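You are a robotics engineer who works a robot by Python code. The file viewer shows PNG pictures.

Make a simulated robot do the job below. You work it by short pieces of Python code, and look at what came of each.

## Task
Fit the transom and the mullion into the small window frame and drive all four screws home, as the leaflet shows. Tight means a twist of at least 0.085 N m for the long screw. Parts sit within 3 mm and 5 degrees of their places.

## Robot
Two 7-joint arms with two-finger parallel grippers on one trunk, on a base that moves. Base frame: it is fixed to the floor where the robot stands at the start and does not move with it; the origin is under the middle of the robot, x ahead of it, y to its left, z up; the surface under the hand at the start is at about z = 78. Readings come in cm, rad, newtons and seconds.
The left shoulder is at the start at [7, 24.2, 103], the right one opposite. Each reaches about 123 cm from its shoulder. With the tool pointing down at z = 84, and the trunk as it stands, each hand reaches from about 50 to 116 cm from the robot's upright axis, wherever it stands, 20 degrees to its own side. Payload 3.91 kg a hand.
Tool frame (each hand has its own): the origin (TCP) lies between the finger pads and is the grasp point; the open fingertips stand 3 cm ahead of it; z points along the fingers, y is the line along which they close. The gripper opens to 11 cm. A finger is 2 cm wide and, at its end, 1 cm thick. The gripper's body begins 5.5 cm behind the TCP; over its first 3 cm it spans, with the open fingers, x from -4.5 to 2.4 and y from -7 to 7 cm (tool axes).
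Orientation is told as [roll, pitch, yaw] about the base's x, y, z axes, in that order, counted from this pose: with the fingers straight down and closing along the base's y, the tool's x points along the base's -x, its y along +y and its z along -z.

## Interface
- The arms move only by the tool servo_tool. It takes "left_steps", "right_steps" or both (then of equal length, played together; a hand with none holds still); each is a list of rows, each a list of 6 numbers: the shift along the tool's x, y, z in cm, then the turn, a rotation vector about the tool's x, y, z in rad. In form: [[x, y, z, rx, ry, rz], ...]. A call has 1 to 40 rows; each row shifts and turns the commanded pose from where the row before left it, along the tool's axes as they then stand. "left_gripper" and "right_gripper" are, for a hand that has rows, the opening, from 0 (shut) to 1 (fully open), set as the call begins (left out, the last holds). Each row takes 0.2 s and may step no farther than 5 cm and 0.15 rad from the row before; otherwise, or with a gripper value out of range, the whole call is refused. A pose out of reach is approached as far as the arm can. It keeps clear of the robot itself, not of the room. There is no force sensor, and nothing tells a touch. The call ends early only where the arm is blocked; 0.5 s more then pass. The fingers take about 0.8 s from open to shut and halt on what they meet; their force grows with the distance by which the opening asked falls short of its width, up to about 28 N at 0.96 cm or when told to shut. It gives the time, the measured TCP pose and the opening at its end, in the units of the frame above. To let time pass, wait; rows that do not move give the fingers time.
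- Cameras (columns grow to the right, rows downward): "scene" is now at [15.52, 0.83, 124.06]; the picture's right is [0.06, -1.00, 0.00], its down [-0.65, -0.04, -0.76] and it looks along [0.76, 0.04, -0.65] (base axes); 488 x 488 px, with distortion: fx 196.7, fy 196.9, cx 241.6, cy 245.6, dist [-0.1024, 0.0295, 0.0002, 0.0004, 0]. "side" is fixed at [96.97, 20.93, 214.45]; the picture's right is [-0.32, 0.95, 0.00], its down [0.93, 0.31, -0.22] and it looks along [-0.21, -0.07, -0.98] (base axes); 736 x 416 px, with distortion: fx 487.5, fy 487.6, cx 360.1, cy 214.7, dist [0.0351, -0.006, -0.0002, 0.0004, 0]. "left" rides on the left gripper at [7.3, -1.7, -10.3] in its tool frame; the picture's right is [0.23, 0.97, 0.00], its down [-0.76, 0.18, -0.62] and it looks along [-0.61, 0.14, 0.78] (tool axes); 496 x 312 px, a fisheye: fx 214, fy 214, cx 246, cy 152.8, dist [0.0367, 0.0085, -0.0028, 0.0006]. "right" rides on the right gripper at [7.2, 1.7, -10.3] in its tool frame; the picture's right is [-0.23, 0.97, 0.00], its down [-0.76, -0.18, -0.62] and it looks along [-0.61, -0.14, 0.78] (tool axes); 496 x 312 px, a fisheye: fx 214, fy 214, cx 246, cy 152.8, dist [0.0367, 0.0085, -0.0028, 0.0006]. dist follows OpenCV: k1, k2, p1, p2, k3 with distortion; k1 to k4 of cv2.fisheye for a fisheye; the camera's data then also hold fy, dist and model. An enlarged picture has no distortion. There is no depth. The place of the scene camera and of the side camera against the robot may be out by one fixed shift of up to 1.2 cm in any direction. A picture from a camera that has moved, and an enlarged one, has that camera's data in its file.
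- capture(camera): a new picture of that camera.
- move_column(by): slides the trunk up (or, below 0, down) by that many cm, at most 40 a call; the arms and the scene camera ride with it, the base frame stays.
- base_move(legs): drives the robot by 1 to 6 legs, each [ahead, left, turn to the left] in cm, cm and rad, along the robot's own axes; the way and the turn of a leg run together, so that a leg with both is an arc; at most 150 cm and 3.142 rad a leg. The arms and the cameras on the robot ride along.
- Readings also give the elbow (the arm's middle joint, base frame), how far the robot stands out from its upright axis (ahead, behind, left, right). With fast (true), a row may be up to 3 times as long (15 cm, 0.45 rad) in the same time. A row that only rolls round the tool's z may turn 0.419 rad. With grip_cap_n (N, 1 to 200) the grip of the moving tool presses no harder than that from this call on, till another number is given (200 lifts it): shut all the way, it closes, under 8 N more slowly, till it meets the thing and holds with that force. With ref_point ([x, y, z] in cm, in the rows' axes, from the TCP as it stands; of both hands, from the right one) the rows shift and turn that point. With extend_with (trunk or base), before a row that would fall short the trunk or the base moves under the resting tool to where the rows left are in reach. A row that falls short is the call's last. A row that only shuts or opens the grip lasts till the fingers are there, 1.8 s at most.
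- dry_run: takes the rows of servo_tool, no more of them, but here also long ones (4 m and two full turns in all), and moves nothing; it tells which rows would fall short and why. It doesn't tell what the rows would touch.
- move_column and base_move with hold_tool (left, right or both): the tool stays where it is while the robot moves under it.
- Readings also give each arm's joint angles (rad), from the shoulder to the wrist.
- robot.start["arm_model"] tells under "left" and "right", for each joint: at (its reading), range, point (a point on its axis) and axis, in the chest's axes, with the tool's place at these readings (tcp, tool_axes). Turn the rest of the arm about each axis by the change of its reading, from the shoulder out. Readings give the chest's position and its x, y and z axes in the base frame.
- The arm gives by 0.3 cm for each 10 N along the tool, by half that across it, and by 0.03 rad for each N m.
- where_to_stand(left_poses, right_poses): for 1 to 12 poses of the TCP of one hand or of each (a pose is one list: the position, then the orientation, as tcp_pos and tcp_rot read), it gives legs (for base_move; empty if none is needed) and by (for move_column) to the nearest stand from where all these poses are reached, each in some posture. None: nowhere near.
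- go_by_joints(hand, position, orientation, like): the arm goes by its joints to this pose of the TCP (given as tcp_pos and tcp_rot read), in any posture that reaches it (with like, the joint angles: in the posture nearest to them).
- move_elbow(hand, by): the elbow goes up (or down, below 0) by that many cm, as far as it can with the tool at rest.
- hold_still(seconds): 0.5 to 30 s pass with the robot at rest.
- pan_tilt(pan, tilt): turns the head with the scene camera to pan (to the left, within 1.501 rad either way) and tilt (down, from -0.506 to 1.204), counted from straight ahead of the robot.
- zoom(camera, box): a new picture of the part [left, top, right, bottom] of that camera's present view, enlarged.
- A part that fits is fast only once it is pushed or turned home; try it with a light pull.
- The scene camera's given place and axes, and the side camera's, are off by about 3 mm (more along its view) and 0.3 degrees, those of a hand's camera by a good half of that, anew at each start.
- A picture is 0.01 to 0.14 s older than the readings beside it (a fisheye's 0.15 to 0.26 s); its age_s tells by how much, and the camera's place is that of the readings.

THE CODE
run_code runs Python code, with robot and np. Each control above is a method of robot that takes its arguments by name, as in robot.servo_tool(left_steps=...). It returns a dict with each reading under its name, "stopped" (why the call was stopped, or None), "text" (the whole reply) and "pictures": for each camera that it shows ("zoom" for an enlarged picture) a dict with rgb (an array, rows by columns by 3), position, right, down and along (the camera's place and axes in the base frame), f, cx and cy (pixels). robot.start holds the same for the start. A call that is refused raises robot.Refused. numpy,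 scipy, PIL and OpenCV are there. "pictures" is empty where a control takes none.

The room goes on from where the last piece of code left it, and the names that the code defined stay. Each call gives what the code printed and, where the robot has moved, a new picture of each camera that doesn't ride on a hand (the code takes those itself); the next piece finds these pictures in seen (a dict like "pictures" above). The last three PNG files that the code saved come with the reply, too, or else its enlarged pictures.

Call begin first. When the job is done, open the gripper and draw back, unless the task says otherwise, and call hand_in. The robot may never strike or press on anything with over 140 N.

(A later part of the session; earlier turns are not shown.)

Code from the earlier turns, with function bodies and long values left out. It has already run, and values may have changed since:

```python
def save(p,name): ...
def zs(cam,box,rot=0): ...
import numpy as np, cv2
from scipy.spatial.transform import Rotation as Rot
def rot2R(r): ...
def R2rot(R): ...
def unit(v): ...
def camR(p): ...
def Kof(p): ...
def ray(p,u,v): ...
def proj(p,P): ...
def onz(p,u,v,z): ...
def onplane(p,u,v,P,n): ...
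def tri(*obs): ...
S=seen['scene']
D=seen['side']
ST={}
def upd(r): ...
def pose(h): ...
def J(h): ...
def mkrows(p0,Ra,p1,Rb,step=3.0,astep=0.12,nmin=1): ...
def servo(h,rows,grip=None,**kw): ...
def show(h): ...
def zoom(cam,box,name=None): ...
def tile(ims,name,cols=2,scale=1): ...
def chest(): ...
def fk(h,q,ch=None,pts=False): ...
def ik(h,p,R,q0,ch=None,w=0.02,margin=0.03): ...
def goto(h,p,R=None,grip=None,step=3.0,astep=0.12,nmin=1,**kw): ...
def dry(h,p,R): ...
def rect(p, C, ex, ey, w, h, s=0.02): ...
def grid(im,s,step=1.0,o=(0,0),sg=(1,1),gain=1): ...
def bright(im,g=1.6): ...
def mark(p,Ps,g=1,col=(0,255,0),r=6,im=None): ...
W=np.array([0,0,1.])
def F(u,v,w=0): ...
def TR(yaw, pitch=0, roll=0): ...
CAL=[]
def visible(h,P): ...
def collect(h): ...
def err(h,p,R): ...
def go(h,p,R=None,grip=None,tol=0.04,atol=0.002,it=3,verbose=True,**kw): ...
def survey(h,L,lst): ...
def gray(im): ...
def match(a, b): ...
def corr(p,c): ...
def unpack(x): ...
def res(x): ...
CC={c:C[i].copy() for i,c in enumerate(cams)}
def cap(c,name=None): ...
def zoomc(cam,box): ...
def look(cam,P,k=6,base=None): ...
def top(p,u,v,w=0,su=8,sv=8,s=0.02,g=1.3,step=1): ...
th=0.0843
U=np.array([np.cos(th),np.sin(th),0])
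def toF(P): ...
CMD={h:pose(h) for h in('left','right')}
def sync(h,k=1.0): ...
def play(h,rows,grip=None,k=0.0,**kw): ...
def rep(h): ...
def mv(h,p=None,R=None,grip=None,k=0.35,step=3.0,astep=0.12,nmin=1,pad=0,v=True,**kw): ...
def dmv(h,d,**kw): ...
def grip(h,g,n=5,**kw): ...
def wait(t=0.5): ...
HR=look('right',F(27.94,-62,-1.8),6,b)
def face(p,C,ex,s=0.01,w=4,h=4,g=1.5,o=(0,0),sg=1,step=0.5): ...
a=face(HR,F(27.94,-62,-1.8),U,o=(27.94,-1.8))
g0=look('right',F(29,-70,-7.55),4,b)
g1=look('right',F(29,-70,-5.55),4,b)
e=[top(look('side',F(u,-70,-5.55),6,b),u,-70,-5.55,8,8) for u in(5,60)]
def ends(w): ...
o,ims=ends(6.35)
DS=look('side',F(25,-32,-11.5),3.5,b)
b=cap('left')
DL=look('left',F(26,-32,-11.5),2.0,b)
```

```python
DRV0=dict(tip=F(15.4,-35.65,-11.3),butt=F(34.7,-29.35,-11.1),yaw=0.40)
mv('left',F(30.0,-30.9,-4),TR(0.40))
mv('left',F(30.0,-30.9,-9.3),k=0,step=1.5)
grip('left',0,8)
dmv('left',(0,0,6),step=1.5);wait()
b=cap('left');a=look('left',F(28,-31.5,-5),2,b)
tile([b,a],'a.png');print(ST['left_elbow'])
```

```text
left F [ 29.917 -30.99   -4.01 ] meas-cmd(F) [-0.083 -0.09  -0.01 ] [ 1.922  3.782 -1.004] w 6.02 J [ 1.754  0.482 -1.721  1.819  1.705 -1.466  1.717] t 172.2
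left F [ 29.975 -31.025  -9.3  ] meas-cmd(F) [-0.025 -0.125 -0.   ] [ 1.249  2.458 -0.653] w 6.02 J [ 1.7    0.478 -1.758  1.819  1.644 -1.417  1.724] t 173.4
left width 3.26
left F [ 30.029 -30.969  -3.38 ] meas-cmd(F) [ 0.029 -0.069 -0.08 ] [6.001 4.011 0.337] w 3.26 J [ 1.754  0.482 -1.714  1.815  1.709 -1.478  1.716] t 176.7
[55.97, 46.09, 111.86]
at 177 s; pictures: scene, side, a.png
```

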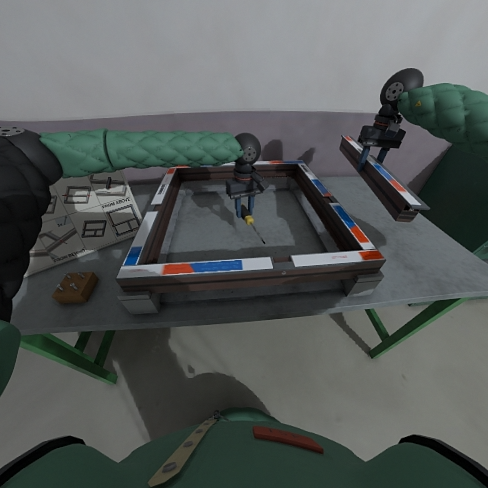

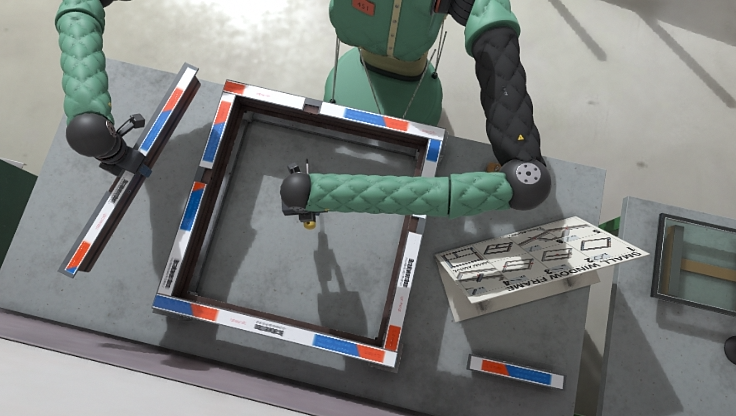

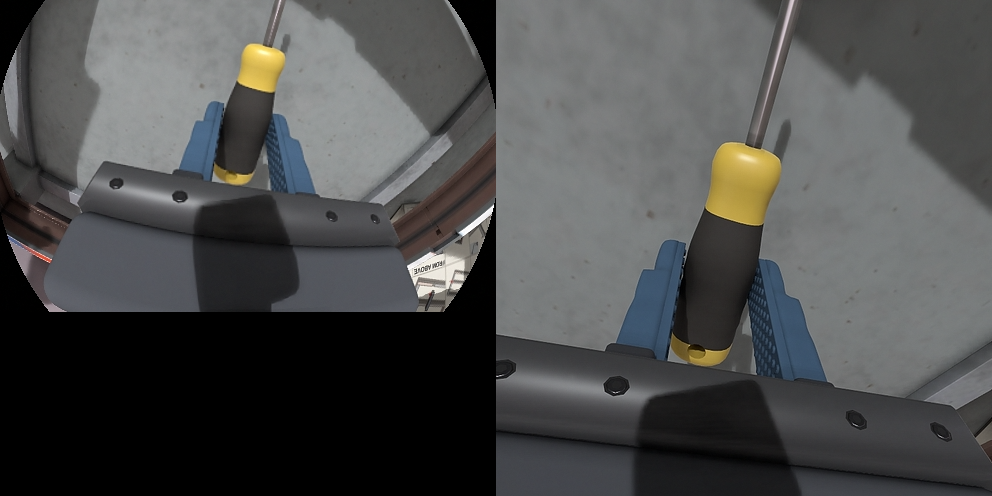

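```python
Sc=corr(S,CC['scene']);Dc=corr(D,CC['side'])
TRt,e=tri((Sc,116,149.5),(Dc,471,303));print(TRt,toF(TRt),e)
BLt,e=tri((Sc,13,278),(Dc,578,216));print(BLt,toF(BLt),e)
BRt=onz(Dc,435,254,BLt[2]);TLt=onz(Dc,650,253,TRt[2]);print(BRt,toF(BRt),TLt,toF(TLt))
for uv in[(455,321),(599,281)]: print(toF(onz(Dc,*uv,78.4)))
r=upd(robot.move_elbow(hand='left',by=14));show('left')
mv('left',F(44,-35,-4),TR(th-np.pi/2),astep=0.1);print(ST['left_elbow'])
```

```text
[ 84.734  43.254 104.213] [45.456 12.47  13.193] [0.015 0.015]
[48.981 70.365 78.867] [ 12.113  42.495 -12.153] [0.082 0.082]
[72.085 35.119 78.867] [ 32.167   5.429 -12.153] [ 61.221  78.382 104.213] [24.984 49.453 13.193]
[ 48.84   14.431 -12.62 ]
[ 28.861  50.815 -12.62 ]
left [73.06 -1.28 87.59] [0.005 0.003 0.399] w 3.26 J [ 2.059  0.387 -2.094  1.815  1.957 -1.175  1.63 ] elb [ 53.18  41.93 125.16]
left F [ 44.125 -35.181  -4.13 ] meas-cmd(F) [ 0.125 -0.181 -0.13 ] [ 2.    -2.     0.494] w 3.26 J [ 1.833  0.298 -1.89   1.408  1.852 -1.37  -0.442] t 183.1
[58.11, 36.71, 115.48]
at 183 s; pictures: scene, side
```

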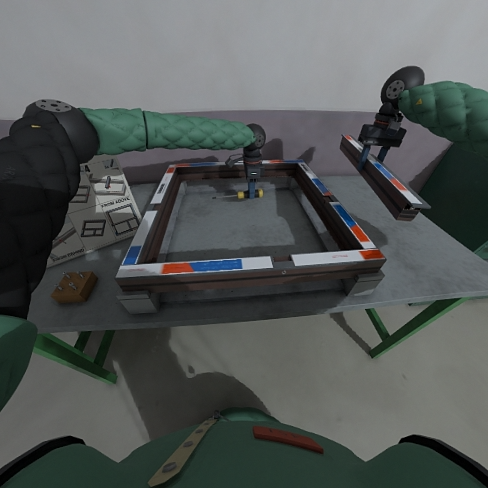

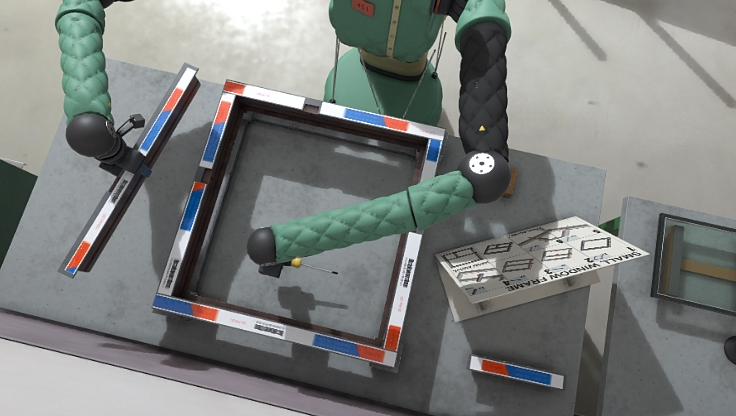

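```python
mv('left',F(44,-35,-9.35),k=0,step=1)
grip('left',0.5,6)
mv('left',F(44,-35,10),step=2.5)
mv('left',F(20,-3,10),TR(th-0.3),grip=1.0)
print(ST['left_elbow'])
mv('right',F(30,-45,10),TR(th-0.9),step=2,astep=0.06) if False else None
```

```text
left F [ 44.124 -34.96   -9.27 ] meas-cmd(F) [0.124 0.04  0.08 ] [ 3.302 -1.296  2.32 ] w 3.26 J [ 1.778  0.295 -1.913  1.412  1.808 -1.323 -0.429] t 184.7
left width 5.49
left F [ 44.009 -34.89   10.   ] meas-cmd(F) [0.009 0.11  0.   ] [ 3.302 -1.296  2.32 ] w 5.49 J [ 1.953  0.297 -1.819  1.358  1.944 -1.518 -0.476] t 189.2
left F [19.885 -2.925 10.12 ] meas-cmd(F) [-0.115  0.075  0.12 ] [-6.256 -3.295 -1.312] w 10.99 J [ 2.29   0.998 -2.04   2.164  1.957 -1.487  0.845] t 192.5
[32.34, 68.07, 122.99]
at 192 s; pictures: scene, side
```

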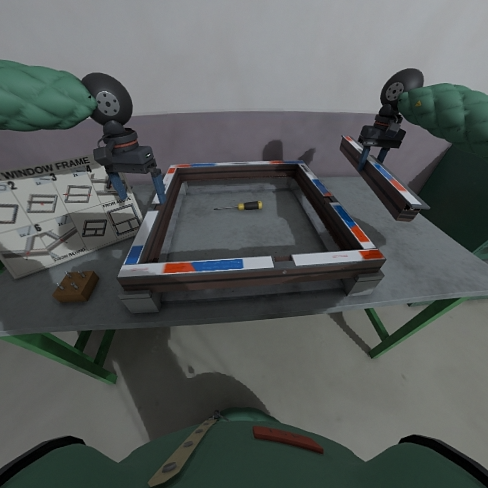

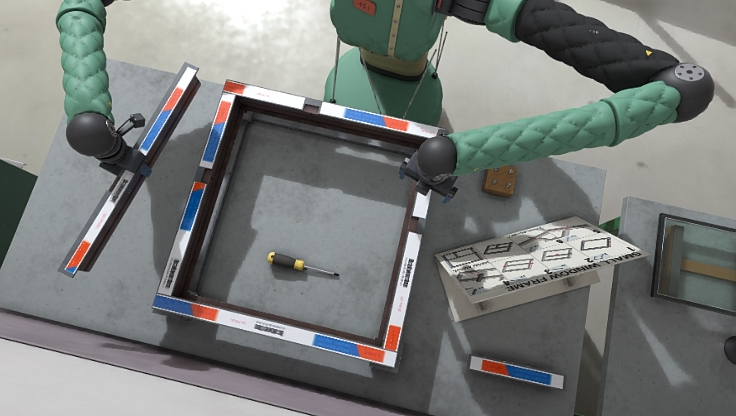

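```python
CAMOFF={'left':np.array([7.3,-1.7,-10.3]),'right':np.array([7.2,1.7,-10.3])}
R=TR(th,-0.55)
mv('left',F(0,-4,16)-R@CAMOFF['left'],R)
mv('right',F(30,-45,10),TR(th-0.9),step=2,astep=0.06)
mv('right',F(27.94,-31.0,8),TR(th-np.pi/2),step=2,astep=0.06)
mv('right',F(27.94,-31.0,4.7),TR(th-np.pi/2),step=1)
mv('left',F(5,-4,12)-R@CAMOFF['left'],R)
wait()
def chk(w):
    o,ims=ends(w)
    b=cap('left');a=look('left',F(26,-4,w/2-1),3,b);c=look('scene',F(26,-58,w/2-1),6)
    tile(ims,'a.png',4);tile([bright(a,1.5),bright(c,1.7)],'b.png');return o,a,c
o=chk(5.85)
```

```text
left F [12.22  -2.298 10.92 ] meas-cmd(F) [ 0.613  0.002 -0.115] [  3.75   36.971 -14.271] w 10.99 J [ 2.412  1.14  -2.033  2.522  1.501 -1.403  1.419] t 194.2
right F [ 30.046 -45.03    9.81 ] meas-cmd(F) [ 0.046 -0.03  -0.19 ] [-0.625  0.781  7.7  ] w 4.02 J [ 1.709  0.735 -1.407  1.836 -1.407  1.787 -1.21 ] t 197.5
right F [ 27.854 -30.825   7.77 ] meas-cmd(F) [-0.086  0.175 -0.23 ] [-3.992  6.005 -2.516] w 4.02 J [ 1.712  0.536 -1.447  1.848 -1.401  1.726 -0.321] t 200.5
right F [ 27.909 -30.88    4.69 ] meas-cmd(F) [-0.031  0.12  -0.01 ] [-4.998 -3.004  1.504] w 4.02 J [ 1.689  0.541 -1.475  1.866 -1.438  1.691 -0.319] t 201.7
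left F [16.874 -2.33   6.89 ] meas-cmd(F) [ 0.267 -0.03  -0.145] [  1.858  22.989 -11.274] w 10.99 J [ 2.327  1.107 -2.091  2.463  1.368 -1.33   1.421] t 203.3
at 204 s; pictures: scene, side, a.png, b.png
```

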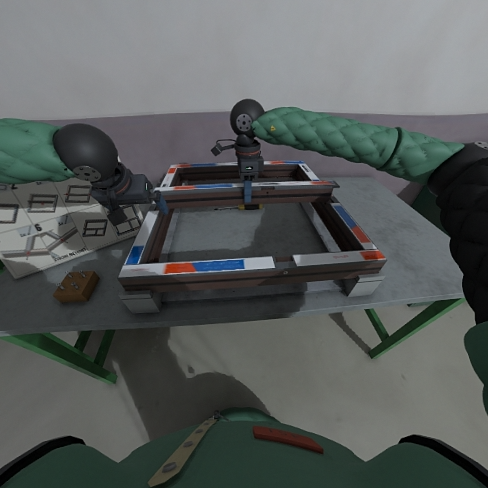

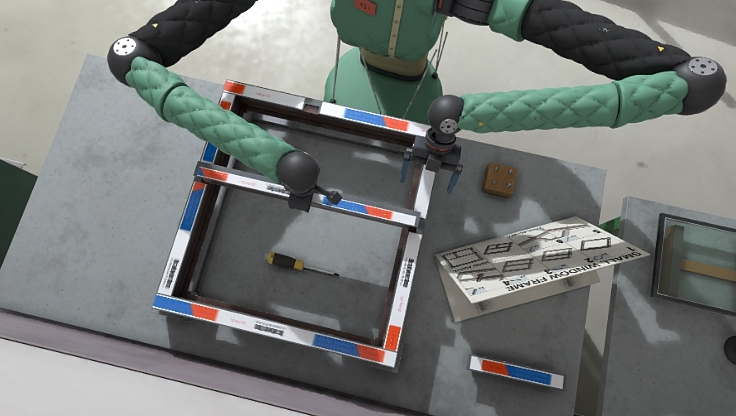

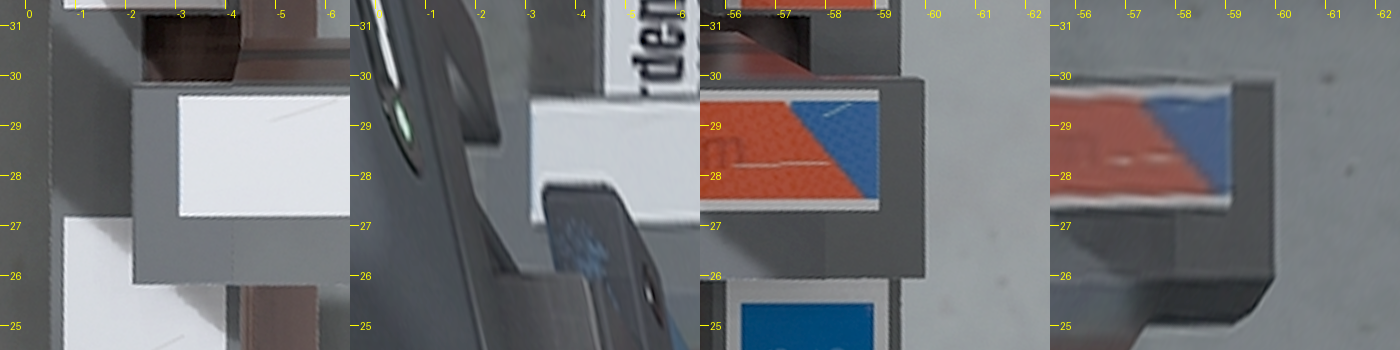

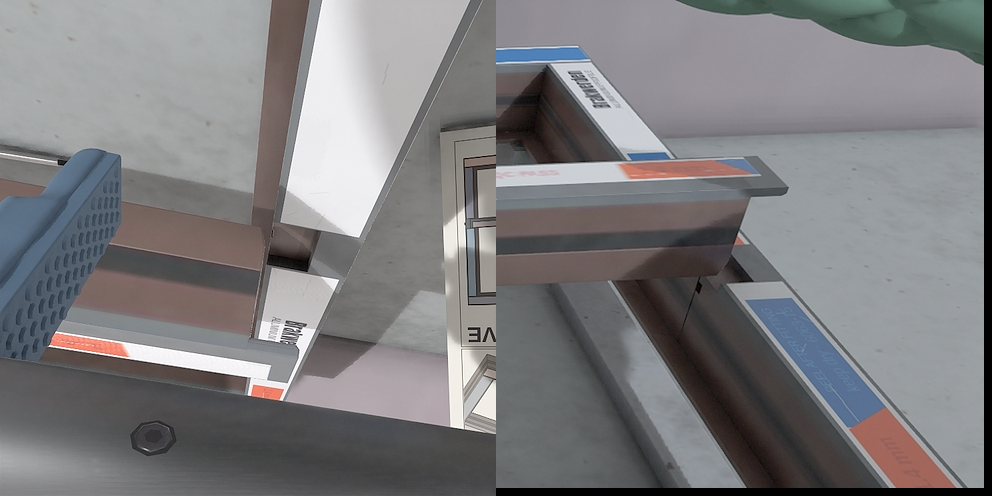

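```python
dmv('right',(0.05,0.03,-2),step=0.4);wait();rep('right')
dmv('right',(0,0,-2.9),step=0.4);wait();rep('right')
o=chk(0.95)
```

```text
right F [ 27.934 -30.822   2.76 ] meas-cmd(F) [-0.045  0.106  0.064] [-7.249 -0.96   1.976] w 4.02 J [ 1.667  0.543 -1.489  1.874 -1.464  1.676 -0.318] t 205.5
right F [ 27.934 -30.822   2.76 ] meas-cmd(F) [-0.045  0.106  0.064] [-7.249 -0.96   1.976] w 4.02 J [ 1.667  0.543 -1.489  1.874 -1.464  1.676 -0.318] t 206.0
right F [ 28.089 -30.895  -0.22 ] meas-cmd(F) [ 0.11   0.033 -0.016] [-2.25  -0.95  -0.026] w 3.99 J [ 1.634  0.546 -1.504  1.883 -1.499  1.648 -0.314] t 207.9
right F [ 28.089 -30.895  -0.23 ] meas-cmd(F) [ 0.11   0.033 -0.026] [-2.25  -0.95  -0.026] w 4.02 J [ 1.634  0.546 -1.504  1.883 -1.499  1.648 -0.314] t 208.4
at 208 s; pictures: scene, side, a.png, b.png
```

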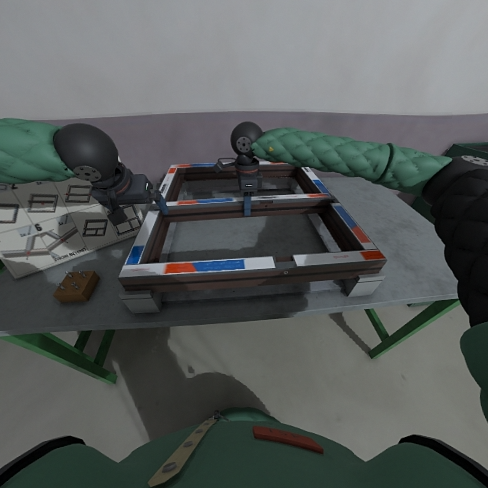

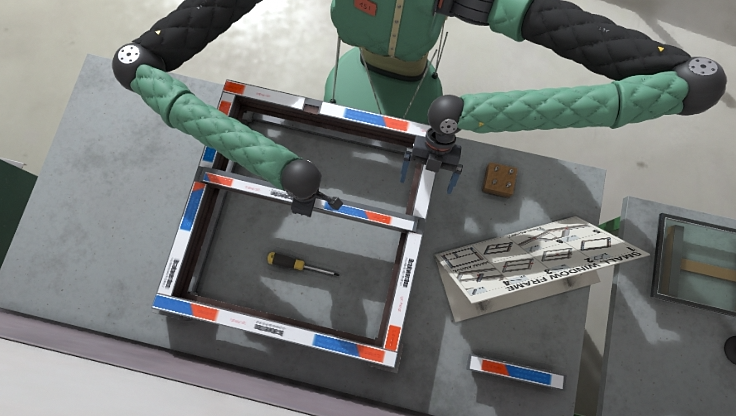

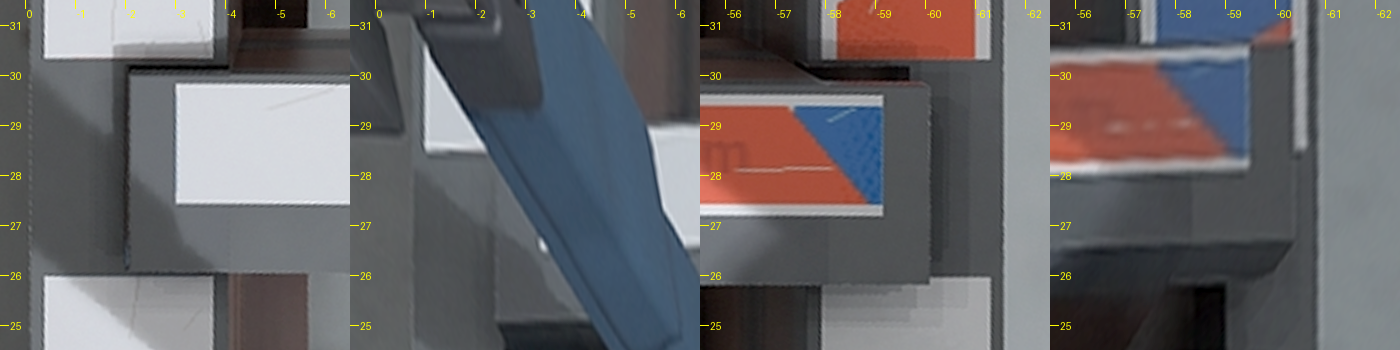

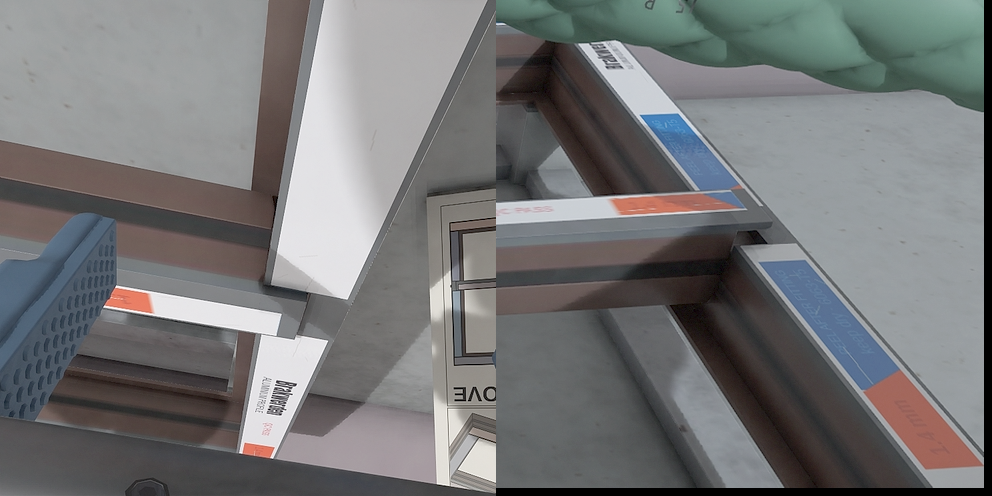

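```python
p,R=CMD['right']
mv('right',p+np.array([0,0,-0.6]),Rot.from_rotvec(U*0.012).as_matrix()@R,k=0,step=0.2);wait()
dmv('right',(0,0,-0.5),step=0.15);wait();rep('right')
o=chk(0.0)
```

```text
right F [ 27.981 -30.866  -0.79 ] meas-cmd(F) [0.002 0.062 0.014] [-6.251  1.057 -1.022] w 3.99 J [ 1.625  0.552 -1.504  1.885 -1.504  1.637 -0.318] t 209.5
right F [ 28.033 -31.081  -1.2  ] meas-cmd(F) [ 0.054 -0.153  0.104] [ 4.748  2.059 -0.003] w 3.96 J [ 1.618  0.553 -1.503  1.885 -1.508  1.627 -0.319] t 210.9
right F [ 28.023 -31.08   -1.2  ] meas-cmd(F) [ 0.044 -0.152  0.104] [ 4.748  2.059 -0.003] w 4.01 J [ 1.618  0.553 -1.503  1.885 -1.508  1.628 -0.319] t 211.4
at 211 s; pictures: scene, side, a.png, b.png
```

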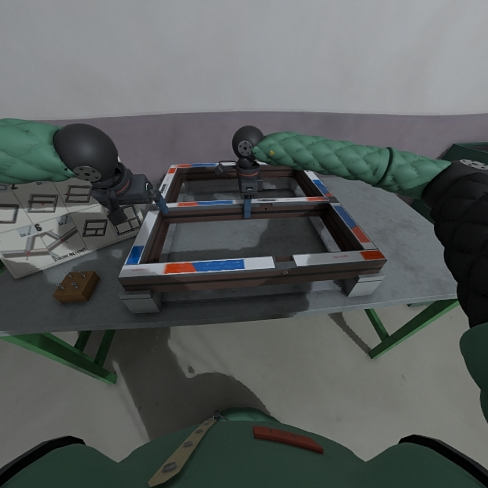

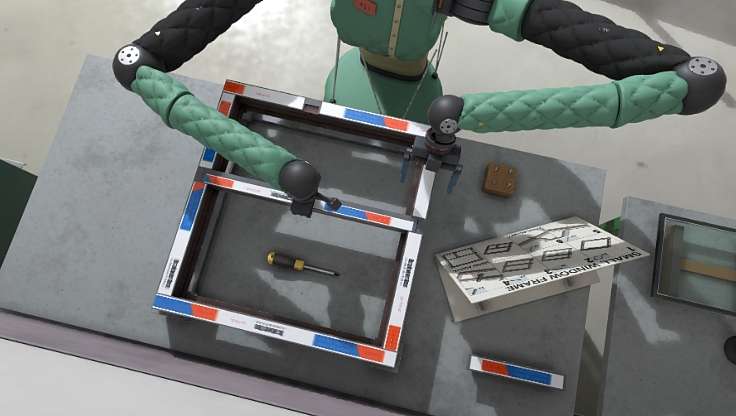

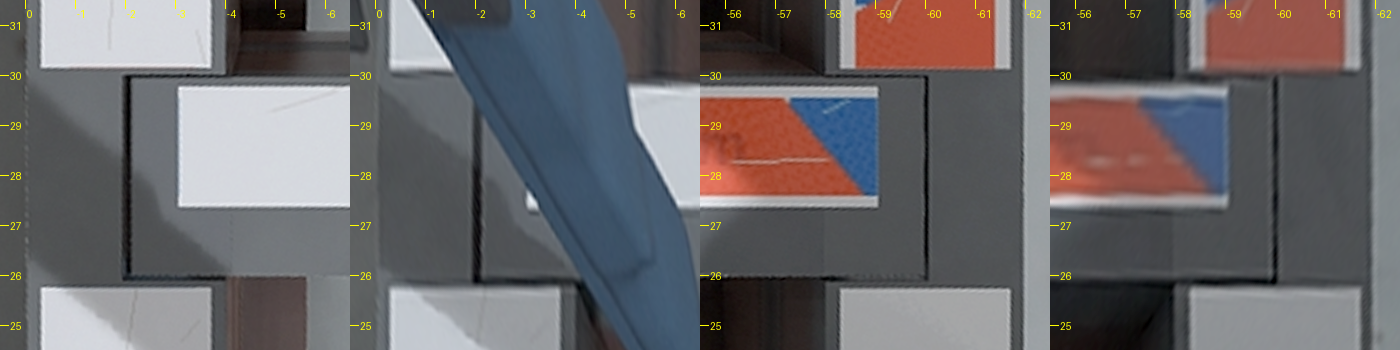

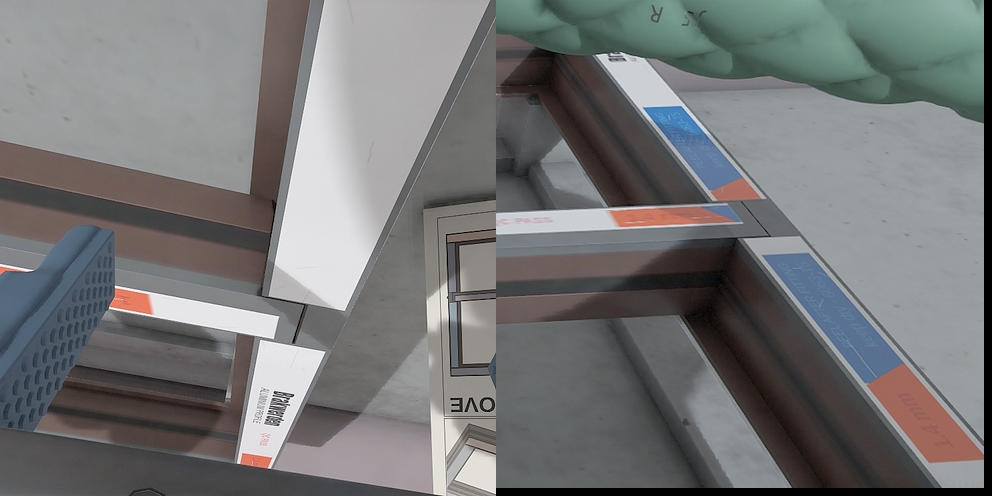

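```python
grip('right',0.6,5)
dmv('right',(0,0,12),k=0.5)
mv('right',F(15,-70,14),TR(th-0.8))
b=cap('side');o,ims=ends(0);tile(ims,'b.png',4)
mv('left',F(12,0,12),TR(th-0.3));sync('left')
mv('left',F(7,16,4),TR(th-0.3));wait()
b=cap('left');B1=look('left',F(10,17.5,-8),3,b);BS=look('side',F(10,17.5,-8),6)
tile([b,B1],'a.png');print(ST['left_elbow'])
```

```text
right width 6.6
right F [ 27.805 -31.042  10.88 ] meas-cmd(F) [-0.174 -0.114  0.184] [2.747 4.058 0.018] w 6.6 J [ 1.735  0.536 -1.424  1.834 -1.374  1.737 -0.328] t 214.3
right F [ 15.034 -70.306  13.93 ] meas-cmd(F) [ 0.034 -0.306 -0.07 ] [-1.489 -4.217 -6.296] w 6.6 J [ 1.716  1.251 -1.293  2.056 -1.337  1.908 -1.569] t 217.6
left F [12.308  0.043 11.93 ] meas-cmd(F) [ 0.308  0.043 -0.07 ] [ 2.628 11.751 -6.294] w 10.99 J [ 2.388  1.108 -2.04   2.302  2.014 -1.562  0.883] t 220.0
left F [ 6.968 16.07   4.06 ] meas-cmd(F) [-0.032  0.07   0.06 ] [-0.225 -4.117  0.702] w 10.99 J [ 2.354  1.562 -2.065  2.405  1.787 -1.752  0.648] t 222.9
[11.13, 78.07, 104.39]
at 223 s; pictures: scene, side, b.png, a.png
```

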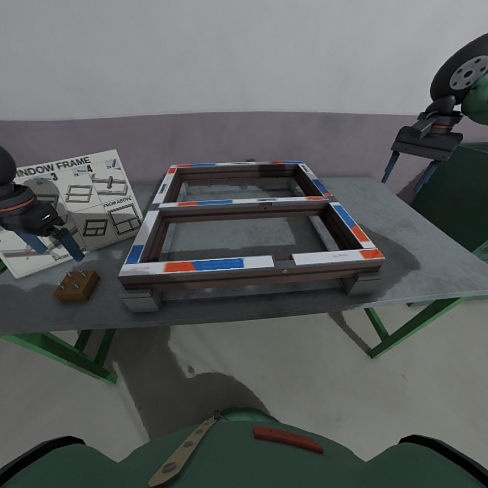

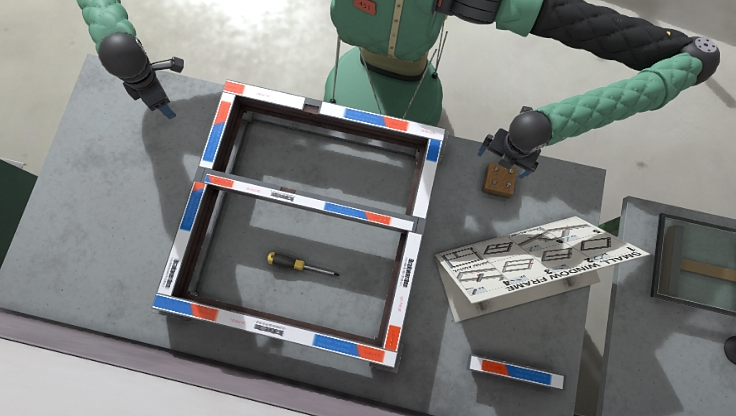

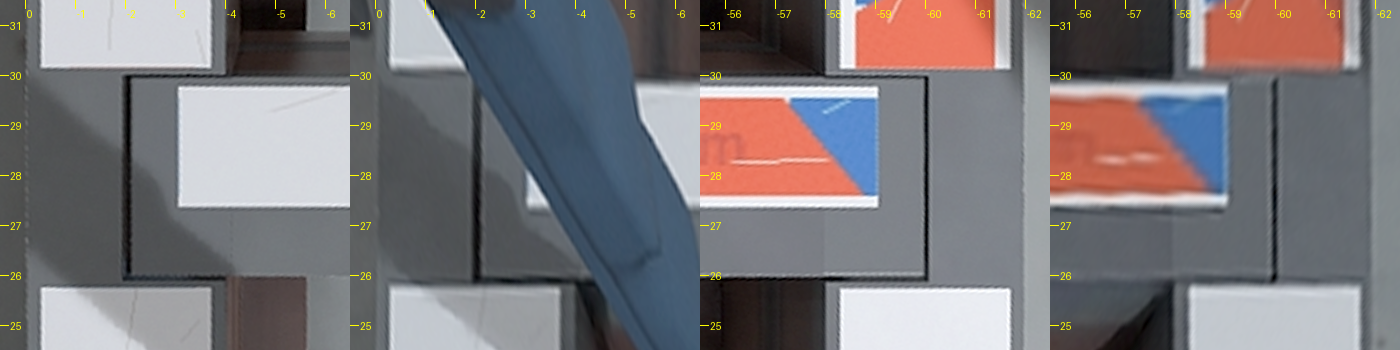

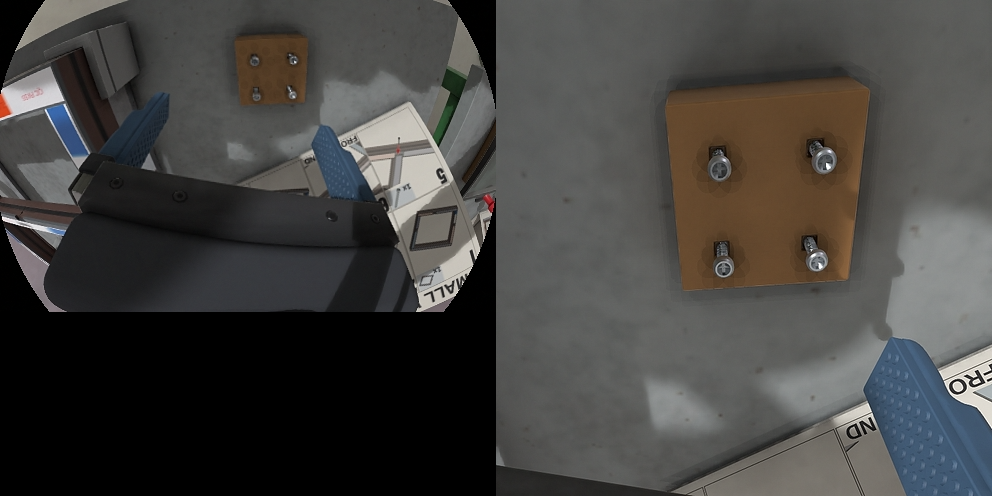

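```python
B1=look('left',F(7,18,-7.5),6,b);BC=look('scene',F(7,18,-8),6)
tile([B1,BS,BC],'a.png',3) if False else None
tile([B1,bright(BC,1.5)],'a.png',2,1.5);tile([BS],'b.png',1,1.5)
```

```text
at 223 s; pictures: a.png, b.png
```

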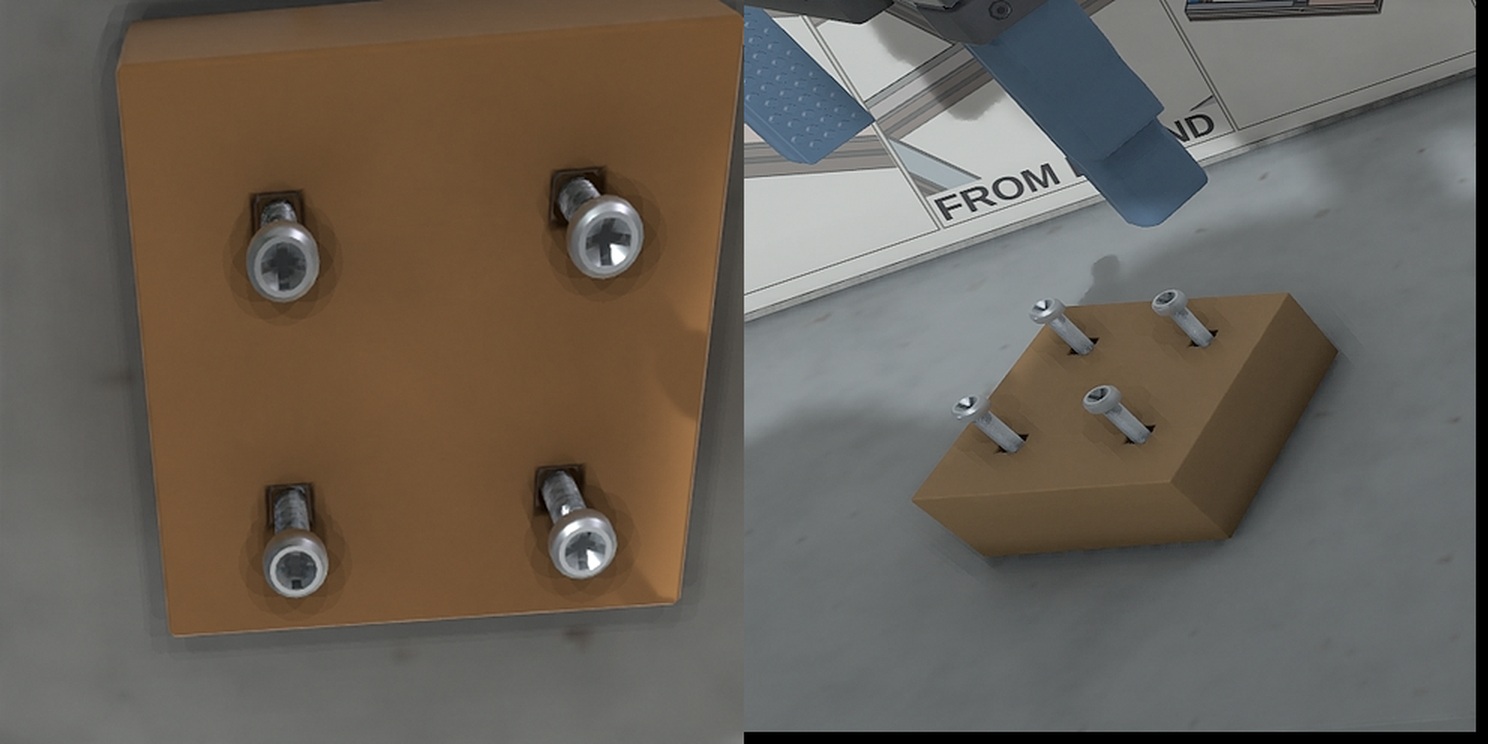

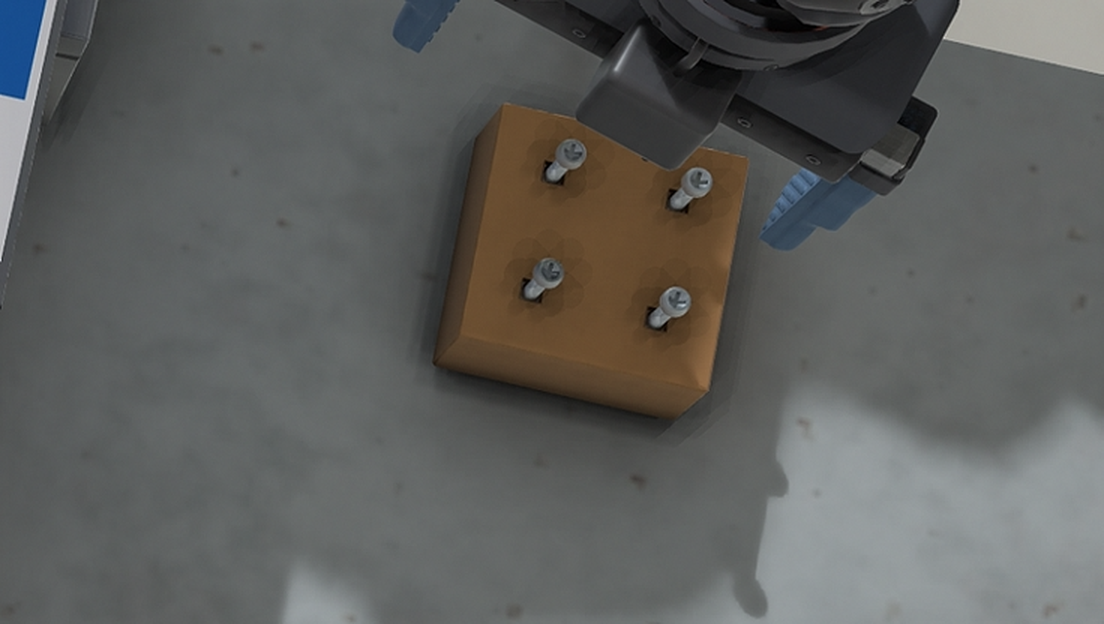

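```python
s=1.5
def px(x,y,s=1.5,x0=0,y0=0): return ((x-x0+0.5)/s-0.5,(y-y0+0.5)/s-0.5)
SCR={}
for n,a,c,d in [('FR',(283,267),(1101,396),(573,151)),('FL',(607,241),(967,406),(698,180)),('BR',(297,571),(1167,299),(550,270)),('BL',(585,550),(1045,309),(677,299))]:
    X,e=tri((B1,*px(*a)),(BC,*px(*c,x0=744)),(BS,*px(*d)));SCR[n]=X;print(n,toF(X),e)
for n,a,c,d in [('FR',(118,71),(1171,481),(503,104)),('BR',(173,635),(1288,293),(461,337))]:
    X,e=tri((B1,*px(*a)),(BC,*px(*c,x0=744)),(BS,*px(*d)));print('block',n,toF(X),e)
for n,a in [('FR',(277,217)),('FL',(579,196)),('BR',(290,507)),('BL',(560,490))]: print(n,toF(onz(B1,*px(*a),X[2])))
print(np.linalg.norm(onz(B1,*px(247,262),SCR['FR'][2]-.2)-onz(B1,*px(319,260),SCR['FR'][2]-.2)))
for h in('left','right'):
    for yaw in (0,0.8,1.57,-0.8,-1.57):
        q,e=ik(h,SCR['FR']+[0,0,3],TR(yaw),J(h));print(h,yaw,q,round(e,2),fk(h,q,pts=True)[2][3])
```

```text
FR [ 5.02  17.025 -7.295] [0.125 0.071 0.09 ]
FL [ 5.003 21.036 -7.295] [0.126 0.069 0.079]
BR [ 9.014 17.024 -7.234] [0.144 0.081 0.087]
BL [ 9.001 21.027 -7.302] [0.159 0.104 0.083]
block FR [ 3.095 15.071 -9.517] [0.101 0.042 0.073]
block BR [10.99  15.126 -9.51 ] [0.105 0.078 0.043]
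FR [ 5.072 17.079 -9.51 ]
FL [ 5.1   21.141 -9.51 ]
BR [ 9.138 17.087 -9.51 ]
BL [ 9.162 21.134 -9.51 ]
0.9073537253251643
left 0 [ 2.256  1.638 -2.167  2.445  1.614 -1.66   0.822] 0.0 [  7.503  78.263 101.111]
left 0.8 [ 2.254  1.638 -2.166  2.445  1.614 -1.66   1.622] 0.0 [  7.494  78.264 101.11 ]
left 1.57 [ 2.161  1.635 -2.076  2.445  1.616 -1.653  2.392] 0.0 [  7.457  78.276 101.481]
left -0.8 [ 2.257  1.638 -2.169  2.445  1.614 -1.66   0.022] 0.0 [  7.513  78.263 101.111]
left -1.57 [ 2.259  1.638 -2.17   2.445  1.614 -1.66  -0.748] 0.0 [  7.517  78.263 101.108]
right 0 [ 1.566 -0.319 -1.519  1.585 -1.571  1.625 -1.238] 0.0 [ 56.825  -3.94  103.044]
right 0.8 [ 1.566 -0.319 -1.519  1.585 -1.571  1.625 -2.038] 0.0 [ 56.825  -3.941 103.048]
right 1.57 [ 1.566 -0.318 -1.519  1.585 -1.571  1.624 -2.808] 0.0 [ 56.827  -3.945 103.05 ]
right -0.8 [ 1.566 -0.319 -1.519  1.585 -1.571  1.625 -0.438] 0.0 [ 56.826  -3.942 103.037]
right -1.57 [ 1.565 -0.318 -1.519  1.585 -1.572  1.625  0.332] 0.0 [ 56.827  -3.946 103.027]
at 223 s; pictures: none, as the robot has not moved
```

```python
SCR={n:F(u,v,-7.3) for n,(u,v) in dict(FR=(5.02,17.03),FL=(5.02,21.03),BR=(9.02,17.03),BL=(9.02,21.03)).items()}
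mv('left',F(5,20,22),TR(th))
mv('left',F(3,52,26),TR(th+0.4));print(ST['left_elbow'])
mv('right',F(15,-30,14),TR(th-0.3),grip=0.22)
mv('right',F(10,0,12),TR(th));print(ST['right_elbow'])
mv('right',F(5.02,17.03,6),TR(th));print(ST['right_elbow'])
```

```text
left F [ 5.079 20.073 22.22 ] meas-cmd(F) [0.079 0.073 0.22 ] [-6.     1.001 -0.297] w 10.99 J [ 2.833  1.499 -2.169  2.243  2.075 -2.019  0.92 ] t 225.6
left F [ 5.001 20.461 22.15 ] meas-cmd(F) [  2.001 -31.539  -3.85 ] [  -6.934    3.702 -391.283] w 10.99 J [ 2.887  1.51  -2.227  2.243  2.066 -2.023  0.918] t 226.7
[10.86, 78.12, 108.82]
right F [ 15.068 -29.885  14.08 ] meas-cmd(F) [0.068 0.115 0.08 ] [ 1.548  1.613 -2.301] w 2.42 J [ 1.789  0.578 -1.375  2.091 -1.257  1.742 -1.365] t 230.5
right F [ 9.988  0.149 11.96 ] meas-cmd(F) [-0.012  0.149 -0.04 ] [ 0.003  2.    -3.3  ] w 2.42 J [ 1.799  0.016 -1.403  1.827 -1.311  1.669 -1.379] t 233.2
[59.62, -21.36, 116.26]
right F [7.173 9.469 8.43 ] meas-cmd(F) [ 2.153 -7.561  2.43 ] [-3.983 -5.013  6.69 ] w 2.42 J [ 1.787 -0.161 -1.443  1.716 -1.356  1.63  -1.337] t 234.6
[58.26, -11.97, 115.25]
at 235 s; pictures: scene, side
```

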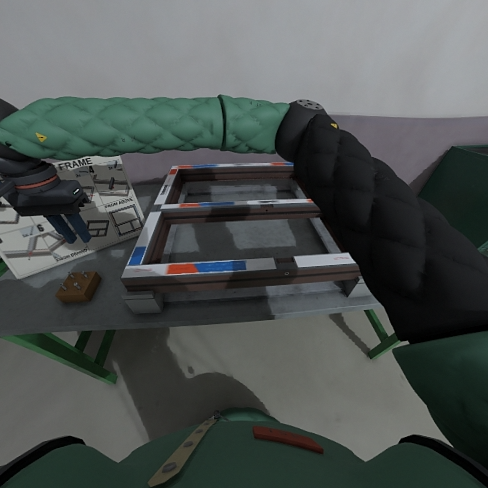

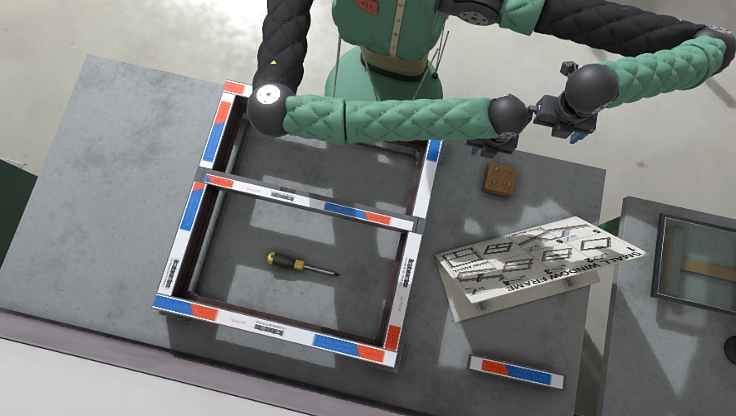

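```python
print([k for k in ST])
class Short(Exception): pass
LAST={}
def servo(h,rows,grip=None,**kw):
    r=None
    for i in range(0,len(rows),40):
        a={h+'_steps':rows[i:i+40]}
        if grip is not None: a[h+'_gripper']=grip
        r=upd(robot.servo_tool(**a,**kw));LAST['r']=r
        if r['stopped'] or 'short' in r['text']:
            sync(h,1);print('STOPPED',r['stopped'],[l for l in r['text'].split('\n') if 'short' in l]);rep(h);raise Short()
    return r
sync('left');sync('right')
mv('right',F(8,0,10))
R=TR(th,0,0.9);print(R[:,2])
R=Rot.from_rotvec(U*0.7).as_matrix()@TR(th);print(R[:,2])
print(dry('left',F(5,55,30),R))
```

```text
['stopped', 'clock', 'left_tcp_pos', 'left_tcp_rot', 'left_grip_width', 'left_joint angles', 'left_elbow', 'right_tcp_pos', 'right_tcp_rot', 'right_grip_width', 'right_joint angles', 'right_elbow', 'trunk travel left (down, up)', 'robot x, y, heading', 'stands out', 'chest position', 'chest axes', 'head pan, tilt', "right joints allow a turn about the tool's z of", 'right hand out of reach, approached as far as the arm can', "left joints allow a turn about the tool's z of", 'left hand out of reach, approached as far as the arm can']
right F [ 7.883 -0.064 10.   ] meas-cmd(F) [-0.117 -0.064  0.   ] [ 2.013 -1.987  0.012] w 2.42 J [ 1.794  0.012 -1.419  1.876 -1.323  1.648 -1.342] t 235.9
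[ 0.066 -0.781 -0.622]
[-0.054  0.642 -0.765]
left hand would fall short: row 1 (row 1: joint 1, 6 at its end (1 is at the shoulder); short by 35.2 cm and 0.698 rad; another posture of the arm reaches the last pose; with extend_with the robot looks for a place from which the rows are in reach)
at 236 s; pictures: scene, side
```

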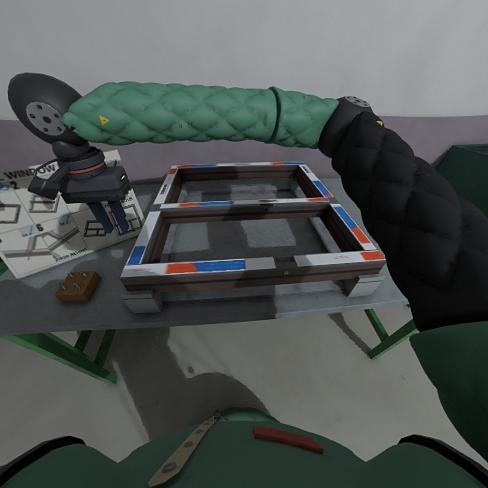

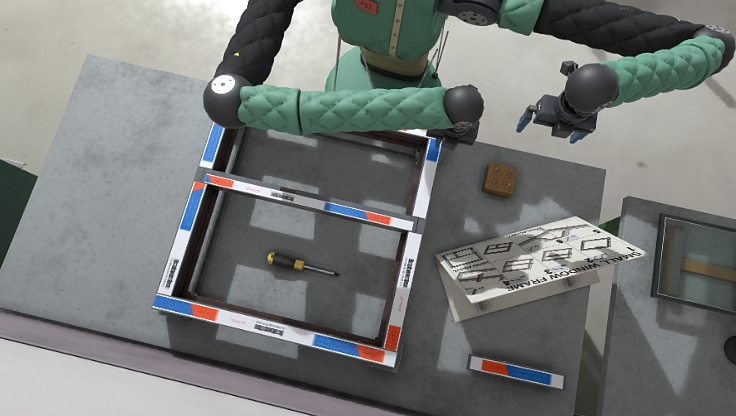

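```python
def servo(h,rows,grip=None,**kw):
    r=None
    for i in range(0,len(rows),40):
        a={h+'_steps':rows[i:i+40]}
        if grip is not None: a[h+'_gripper']=grip
        r=upd(robot.servo_tool(**a,**kw));LAST['r']=r
        if r['stopped'] or 'short' in r['text'] or 'out of reach' in r['text']:
            sync(h,1);print('STOPPED',r['stopped'],[l for l in r['text'].split('\n') if 'short' in l or 'reach' in l]);rep(h);raise Short()
    return r
print([ (k,v) for k,v in ST.items() if 'reach' in k])
for q in ([1.7,1.5,-1.1,1.8,1.8,-1.5,0.8],[1.8,1.5,-1.2,1.7,1.9,-1.6,0.8],[1.8,1.45,-1.15,1.9,1.9,-1.5,0.8]):
    p,R,P=fk('left',q,pts=True);print(p,toF(p),R[:,2],P[3],P[5])
```

```text
[('right hand out of reach, approached as far as the arm can', 'row 4 (row 4: the arm would meet the other arm; short by 0.3 cm and 0.0 rad)'), ('left hand out of reach, approached as far as the arm can', 'row 1 (row 1: joint 1, 6 at its end (1 is at the shoulder); short by 2.2 cm and 0.035 rad)')]
[ 64.102  62.33  118.547] [26.503 33.216 27.527] [ 0.547 -0.27  -0.793] [ 13.603  78.207 105.658] [ 53.717  67.474 133.607]
[ 63.069  65.83  118.622] [25.768 36.79  27.602] [ 0.455 -0.337 -0.824] [ 13.534  78.197 106.033] [ 54.427  72.251 134.281]
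[ 62.28   52.975 120.957] [23.9   24.047 29.937] [ 0.502 -0.37  -0.782] [ 16.03   77.778 106.798] [ 52.743  60.01  135.812]
at 236 s; pictures: none, as the robot has not moved
```

```python
def gj(h,p,R,like=None):
    kw={} if like is None else dict(like=[float(x) for x in like])
    r=upd(robot.go_by_joints(hand=h,position=[float(x) for x in p],orientation=[float(x) for x in R2rot(R)],**kw))
    CMD[h]=(np.array(p,float),R.copy());rep(h)
    if r['stopped']: print('STOPPED',r['stopped']);sync(h);raise Short()
    sync(h,0.5);return r
q=[1.9,1.55,-1.1,1.75,1.9,-1.5,0.8];p,R,P=fk('left',q,pts=True);print(p,toF(p),R[:,2],P[3],P[5])
LPARK=(p,R,q)
gj('left',p,R,q)
mv('right',F(5.02,17.03,6),TR(th));print(ST['right_elbow'])
mv('right',F(5.02,17.03,-3.5),TR(th),step=2);print(ST['right_elbow'])
wait()
def toolcam(h):
    # nominal camera of a hand, in its own tool frame, from many readings
    Ps=[];Rs=[]
    for p in CAL:
        if p['cam']==h:
            a,B=p['tcp'];Ps.append(B.T@(p['position']-a));Rs.append(B.T@camR(p))
    Rm=Rot.from_matrix(Rs).mean().as_matrix();c=CC[h]
    print(np.mean(Ps,0),np.std(Ps,0))
    return np.mean(Ps,0)+Rm@c[:3],Rm@Rot.from_rotvec(c[3:]).as_matrix()
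TC={h:toolcam(h) for h in('left','right')};print(TC)
def intool(p):
    q=dict(p);q['position']=TC[p['cam']][0];q['right'],q['down'],q['along']=TC[p['cam']][1].T;return q
def lookt(h,Q,k=6):
    b=intool(cap(h));u,v=proj(b,Q);w=496/k
    u=np.clip(u,w/2,496-w/2);v=np.clip(v,w/2,312-w/2)
    return zoomc(h,[u-w/2,v-w/2,u+w/2,v+w/2])
a=lookt('right',[0,0,3]);tile([mark(intool(a),[[0,0,3.8],[0,1.21,3],[0,-1.21,3],[1,1.21,2.5],[-1,1.21,2.5],[1,-1.21,2.5],[-1,-1.21,2.5]],1.3)],'a.png',1,1.5)
```

```text
[ 57.828  65.962 129.513] [20.557 37.363 38.493] [ 0.68  -0.34  -0.649] [ 10.404  78.497 106.091] [ 44.904  72.44  141.847]
Traceback (most recent call last):
  File "code36", line 9, in <module>
    gj('left',p,R,q)
    ~~^^^^^^^^^^^^^^
  File "code36", line 3, in gj
    r=upd(robot.go_by_joints(hand=h,position=[float(x) for x in p],orientation=[float(x) for x in R2rot(R)],**kw))
          ~~~~~~~~~~~~~~~~~~^^^^^^^^^^^^^^^^^^^^^^^^^^^^^^^^^^^^^^^^^^^^^^^^^^^^^^^^^^^^^^^^^^^^^^^^^^^^^^^^^^^^^
Refused: it found no way there; nothing moved
at 236 s; pictures: scene, side
```

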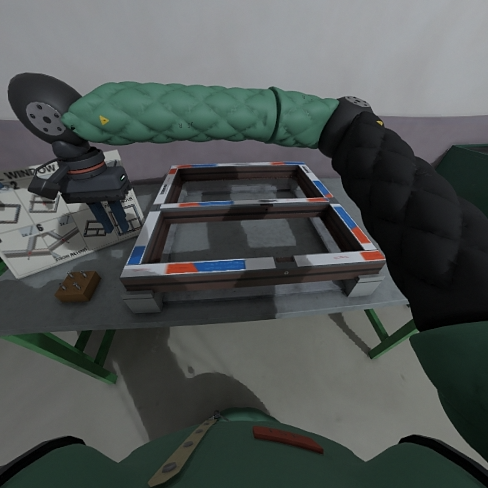

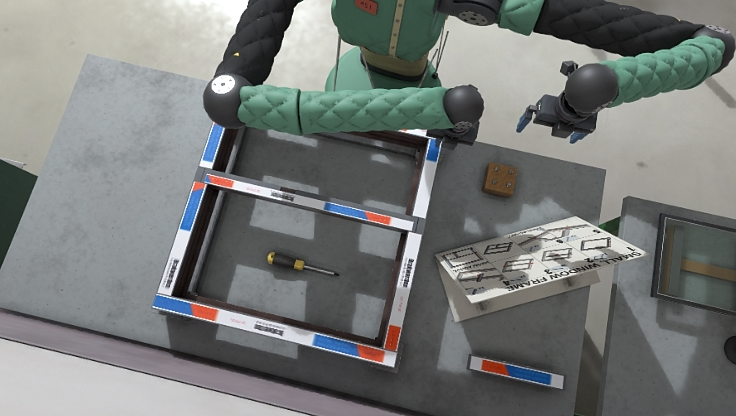

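```python
p0,Ra=pose('left');p,R,q=LPARK
print(dry('left',p,R))
R1=Rot.from_rotvec(np.array([-0.3,-0.3,0])).as_matrix()@Ra;print(R1[:,2])
print(dry('left',p0+[10,0,3],R1))
print(dry('left',p0+[10,0,0],Ra))
```

```text
every row is in reach
[ 0.288 -0.297 -0.91 ]
every row is in reach
every row is in reach
at 236 s; pictures: scene, side
```

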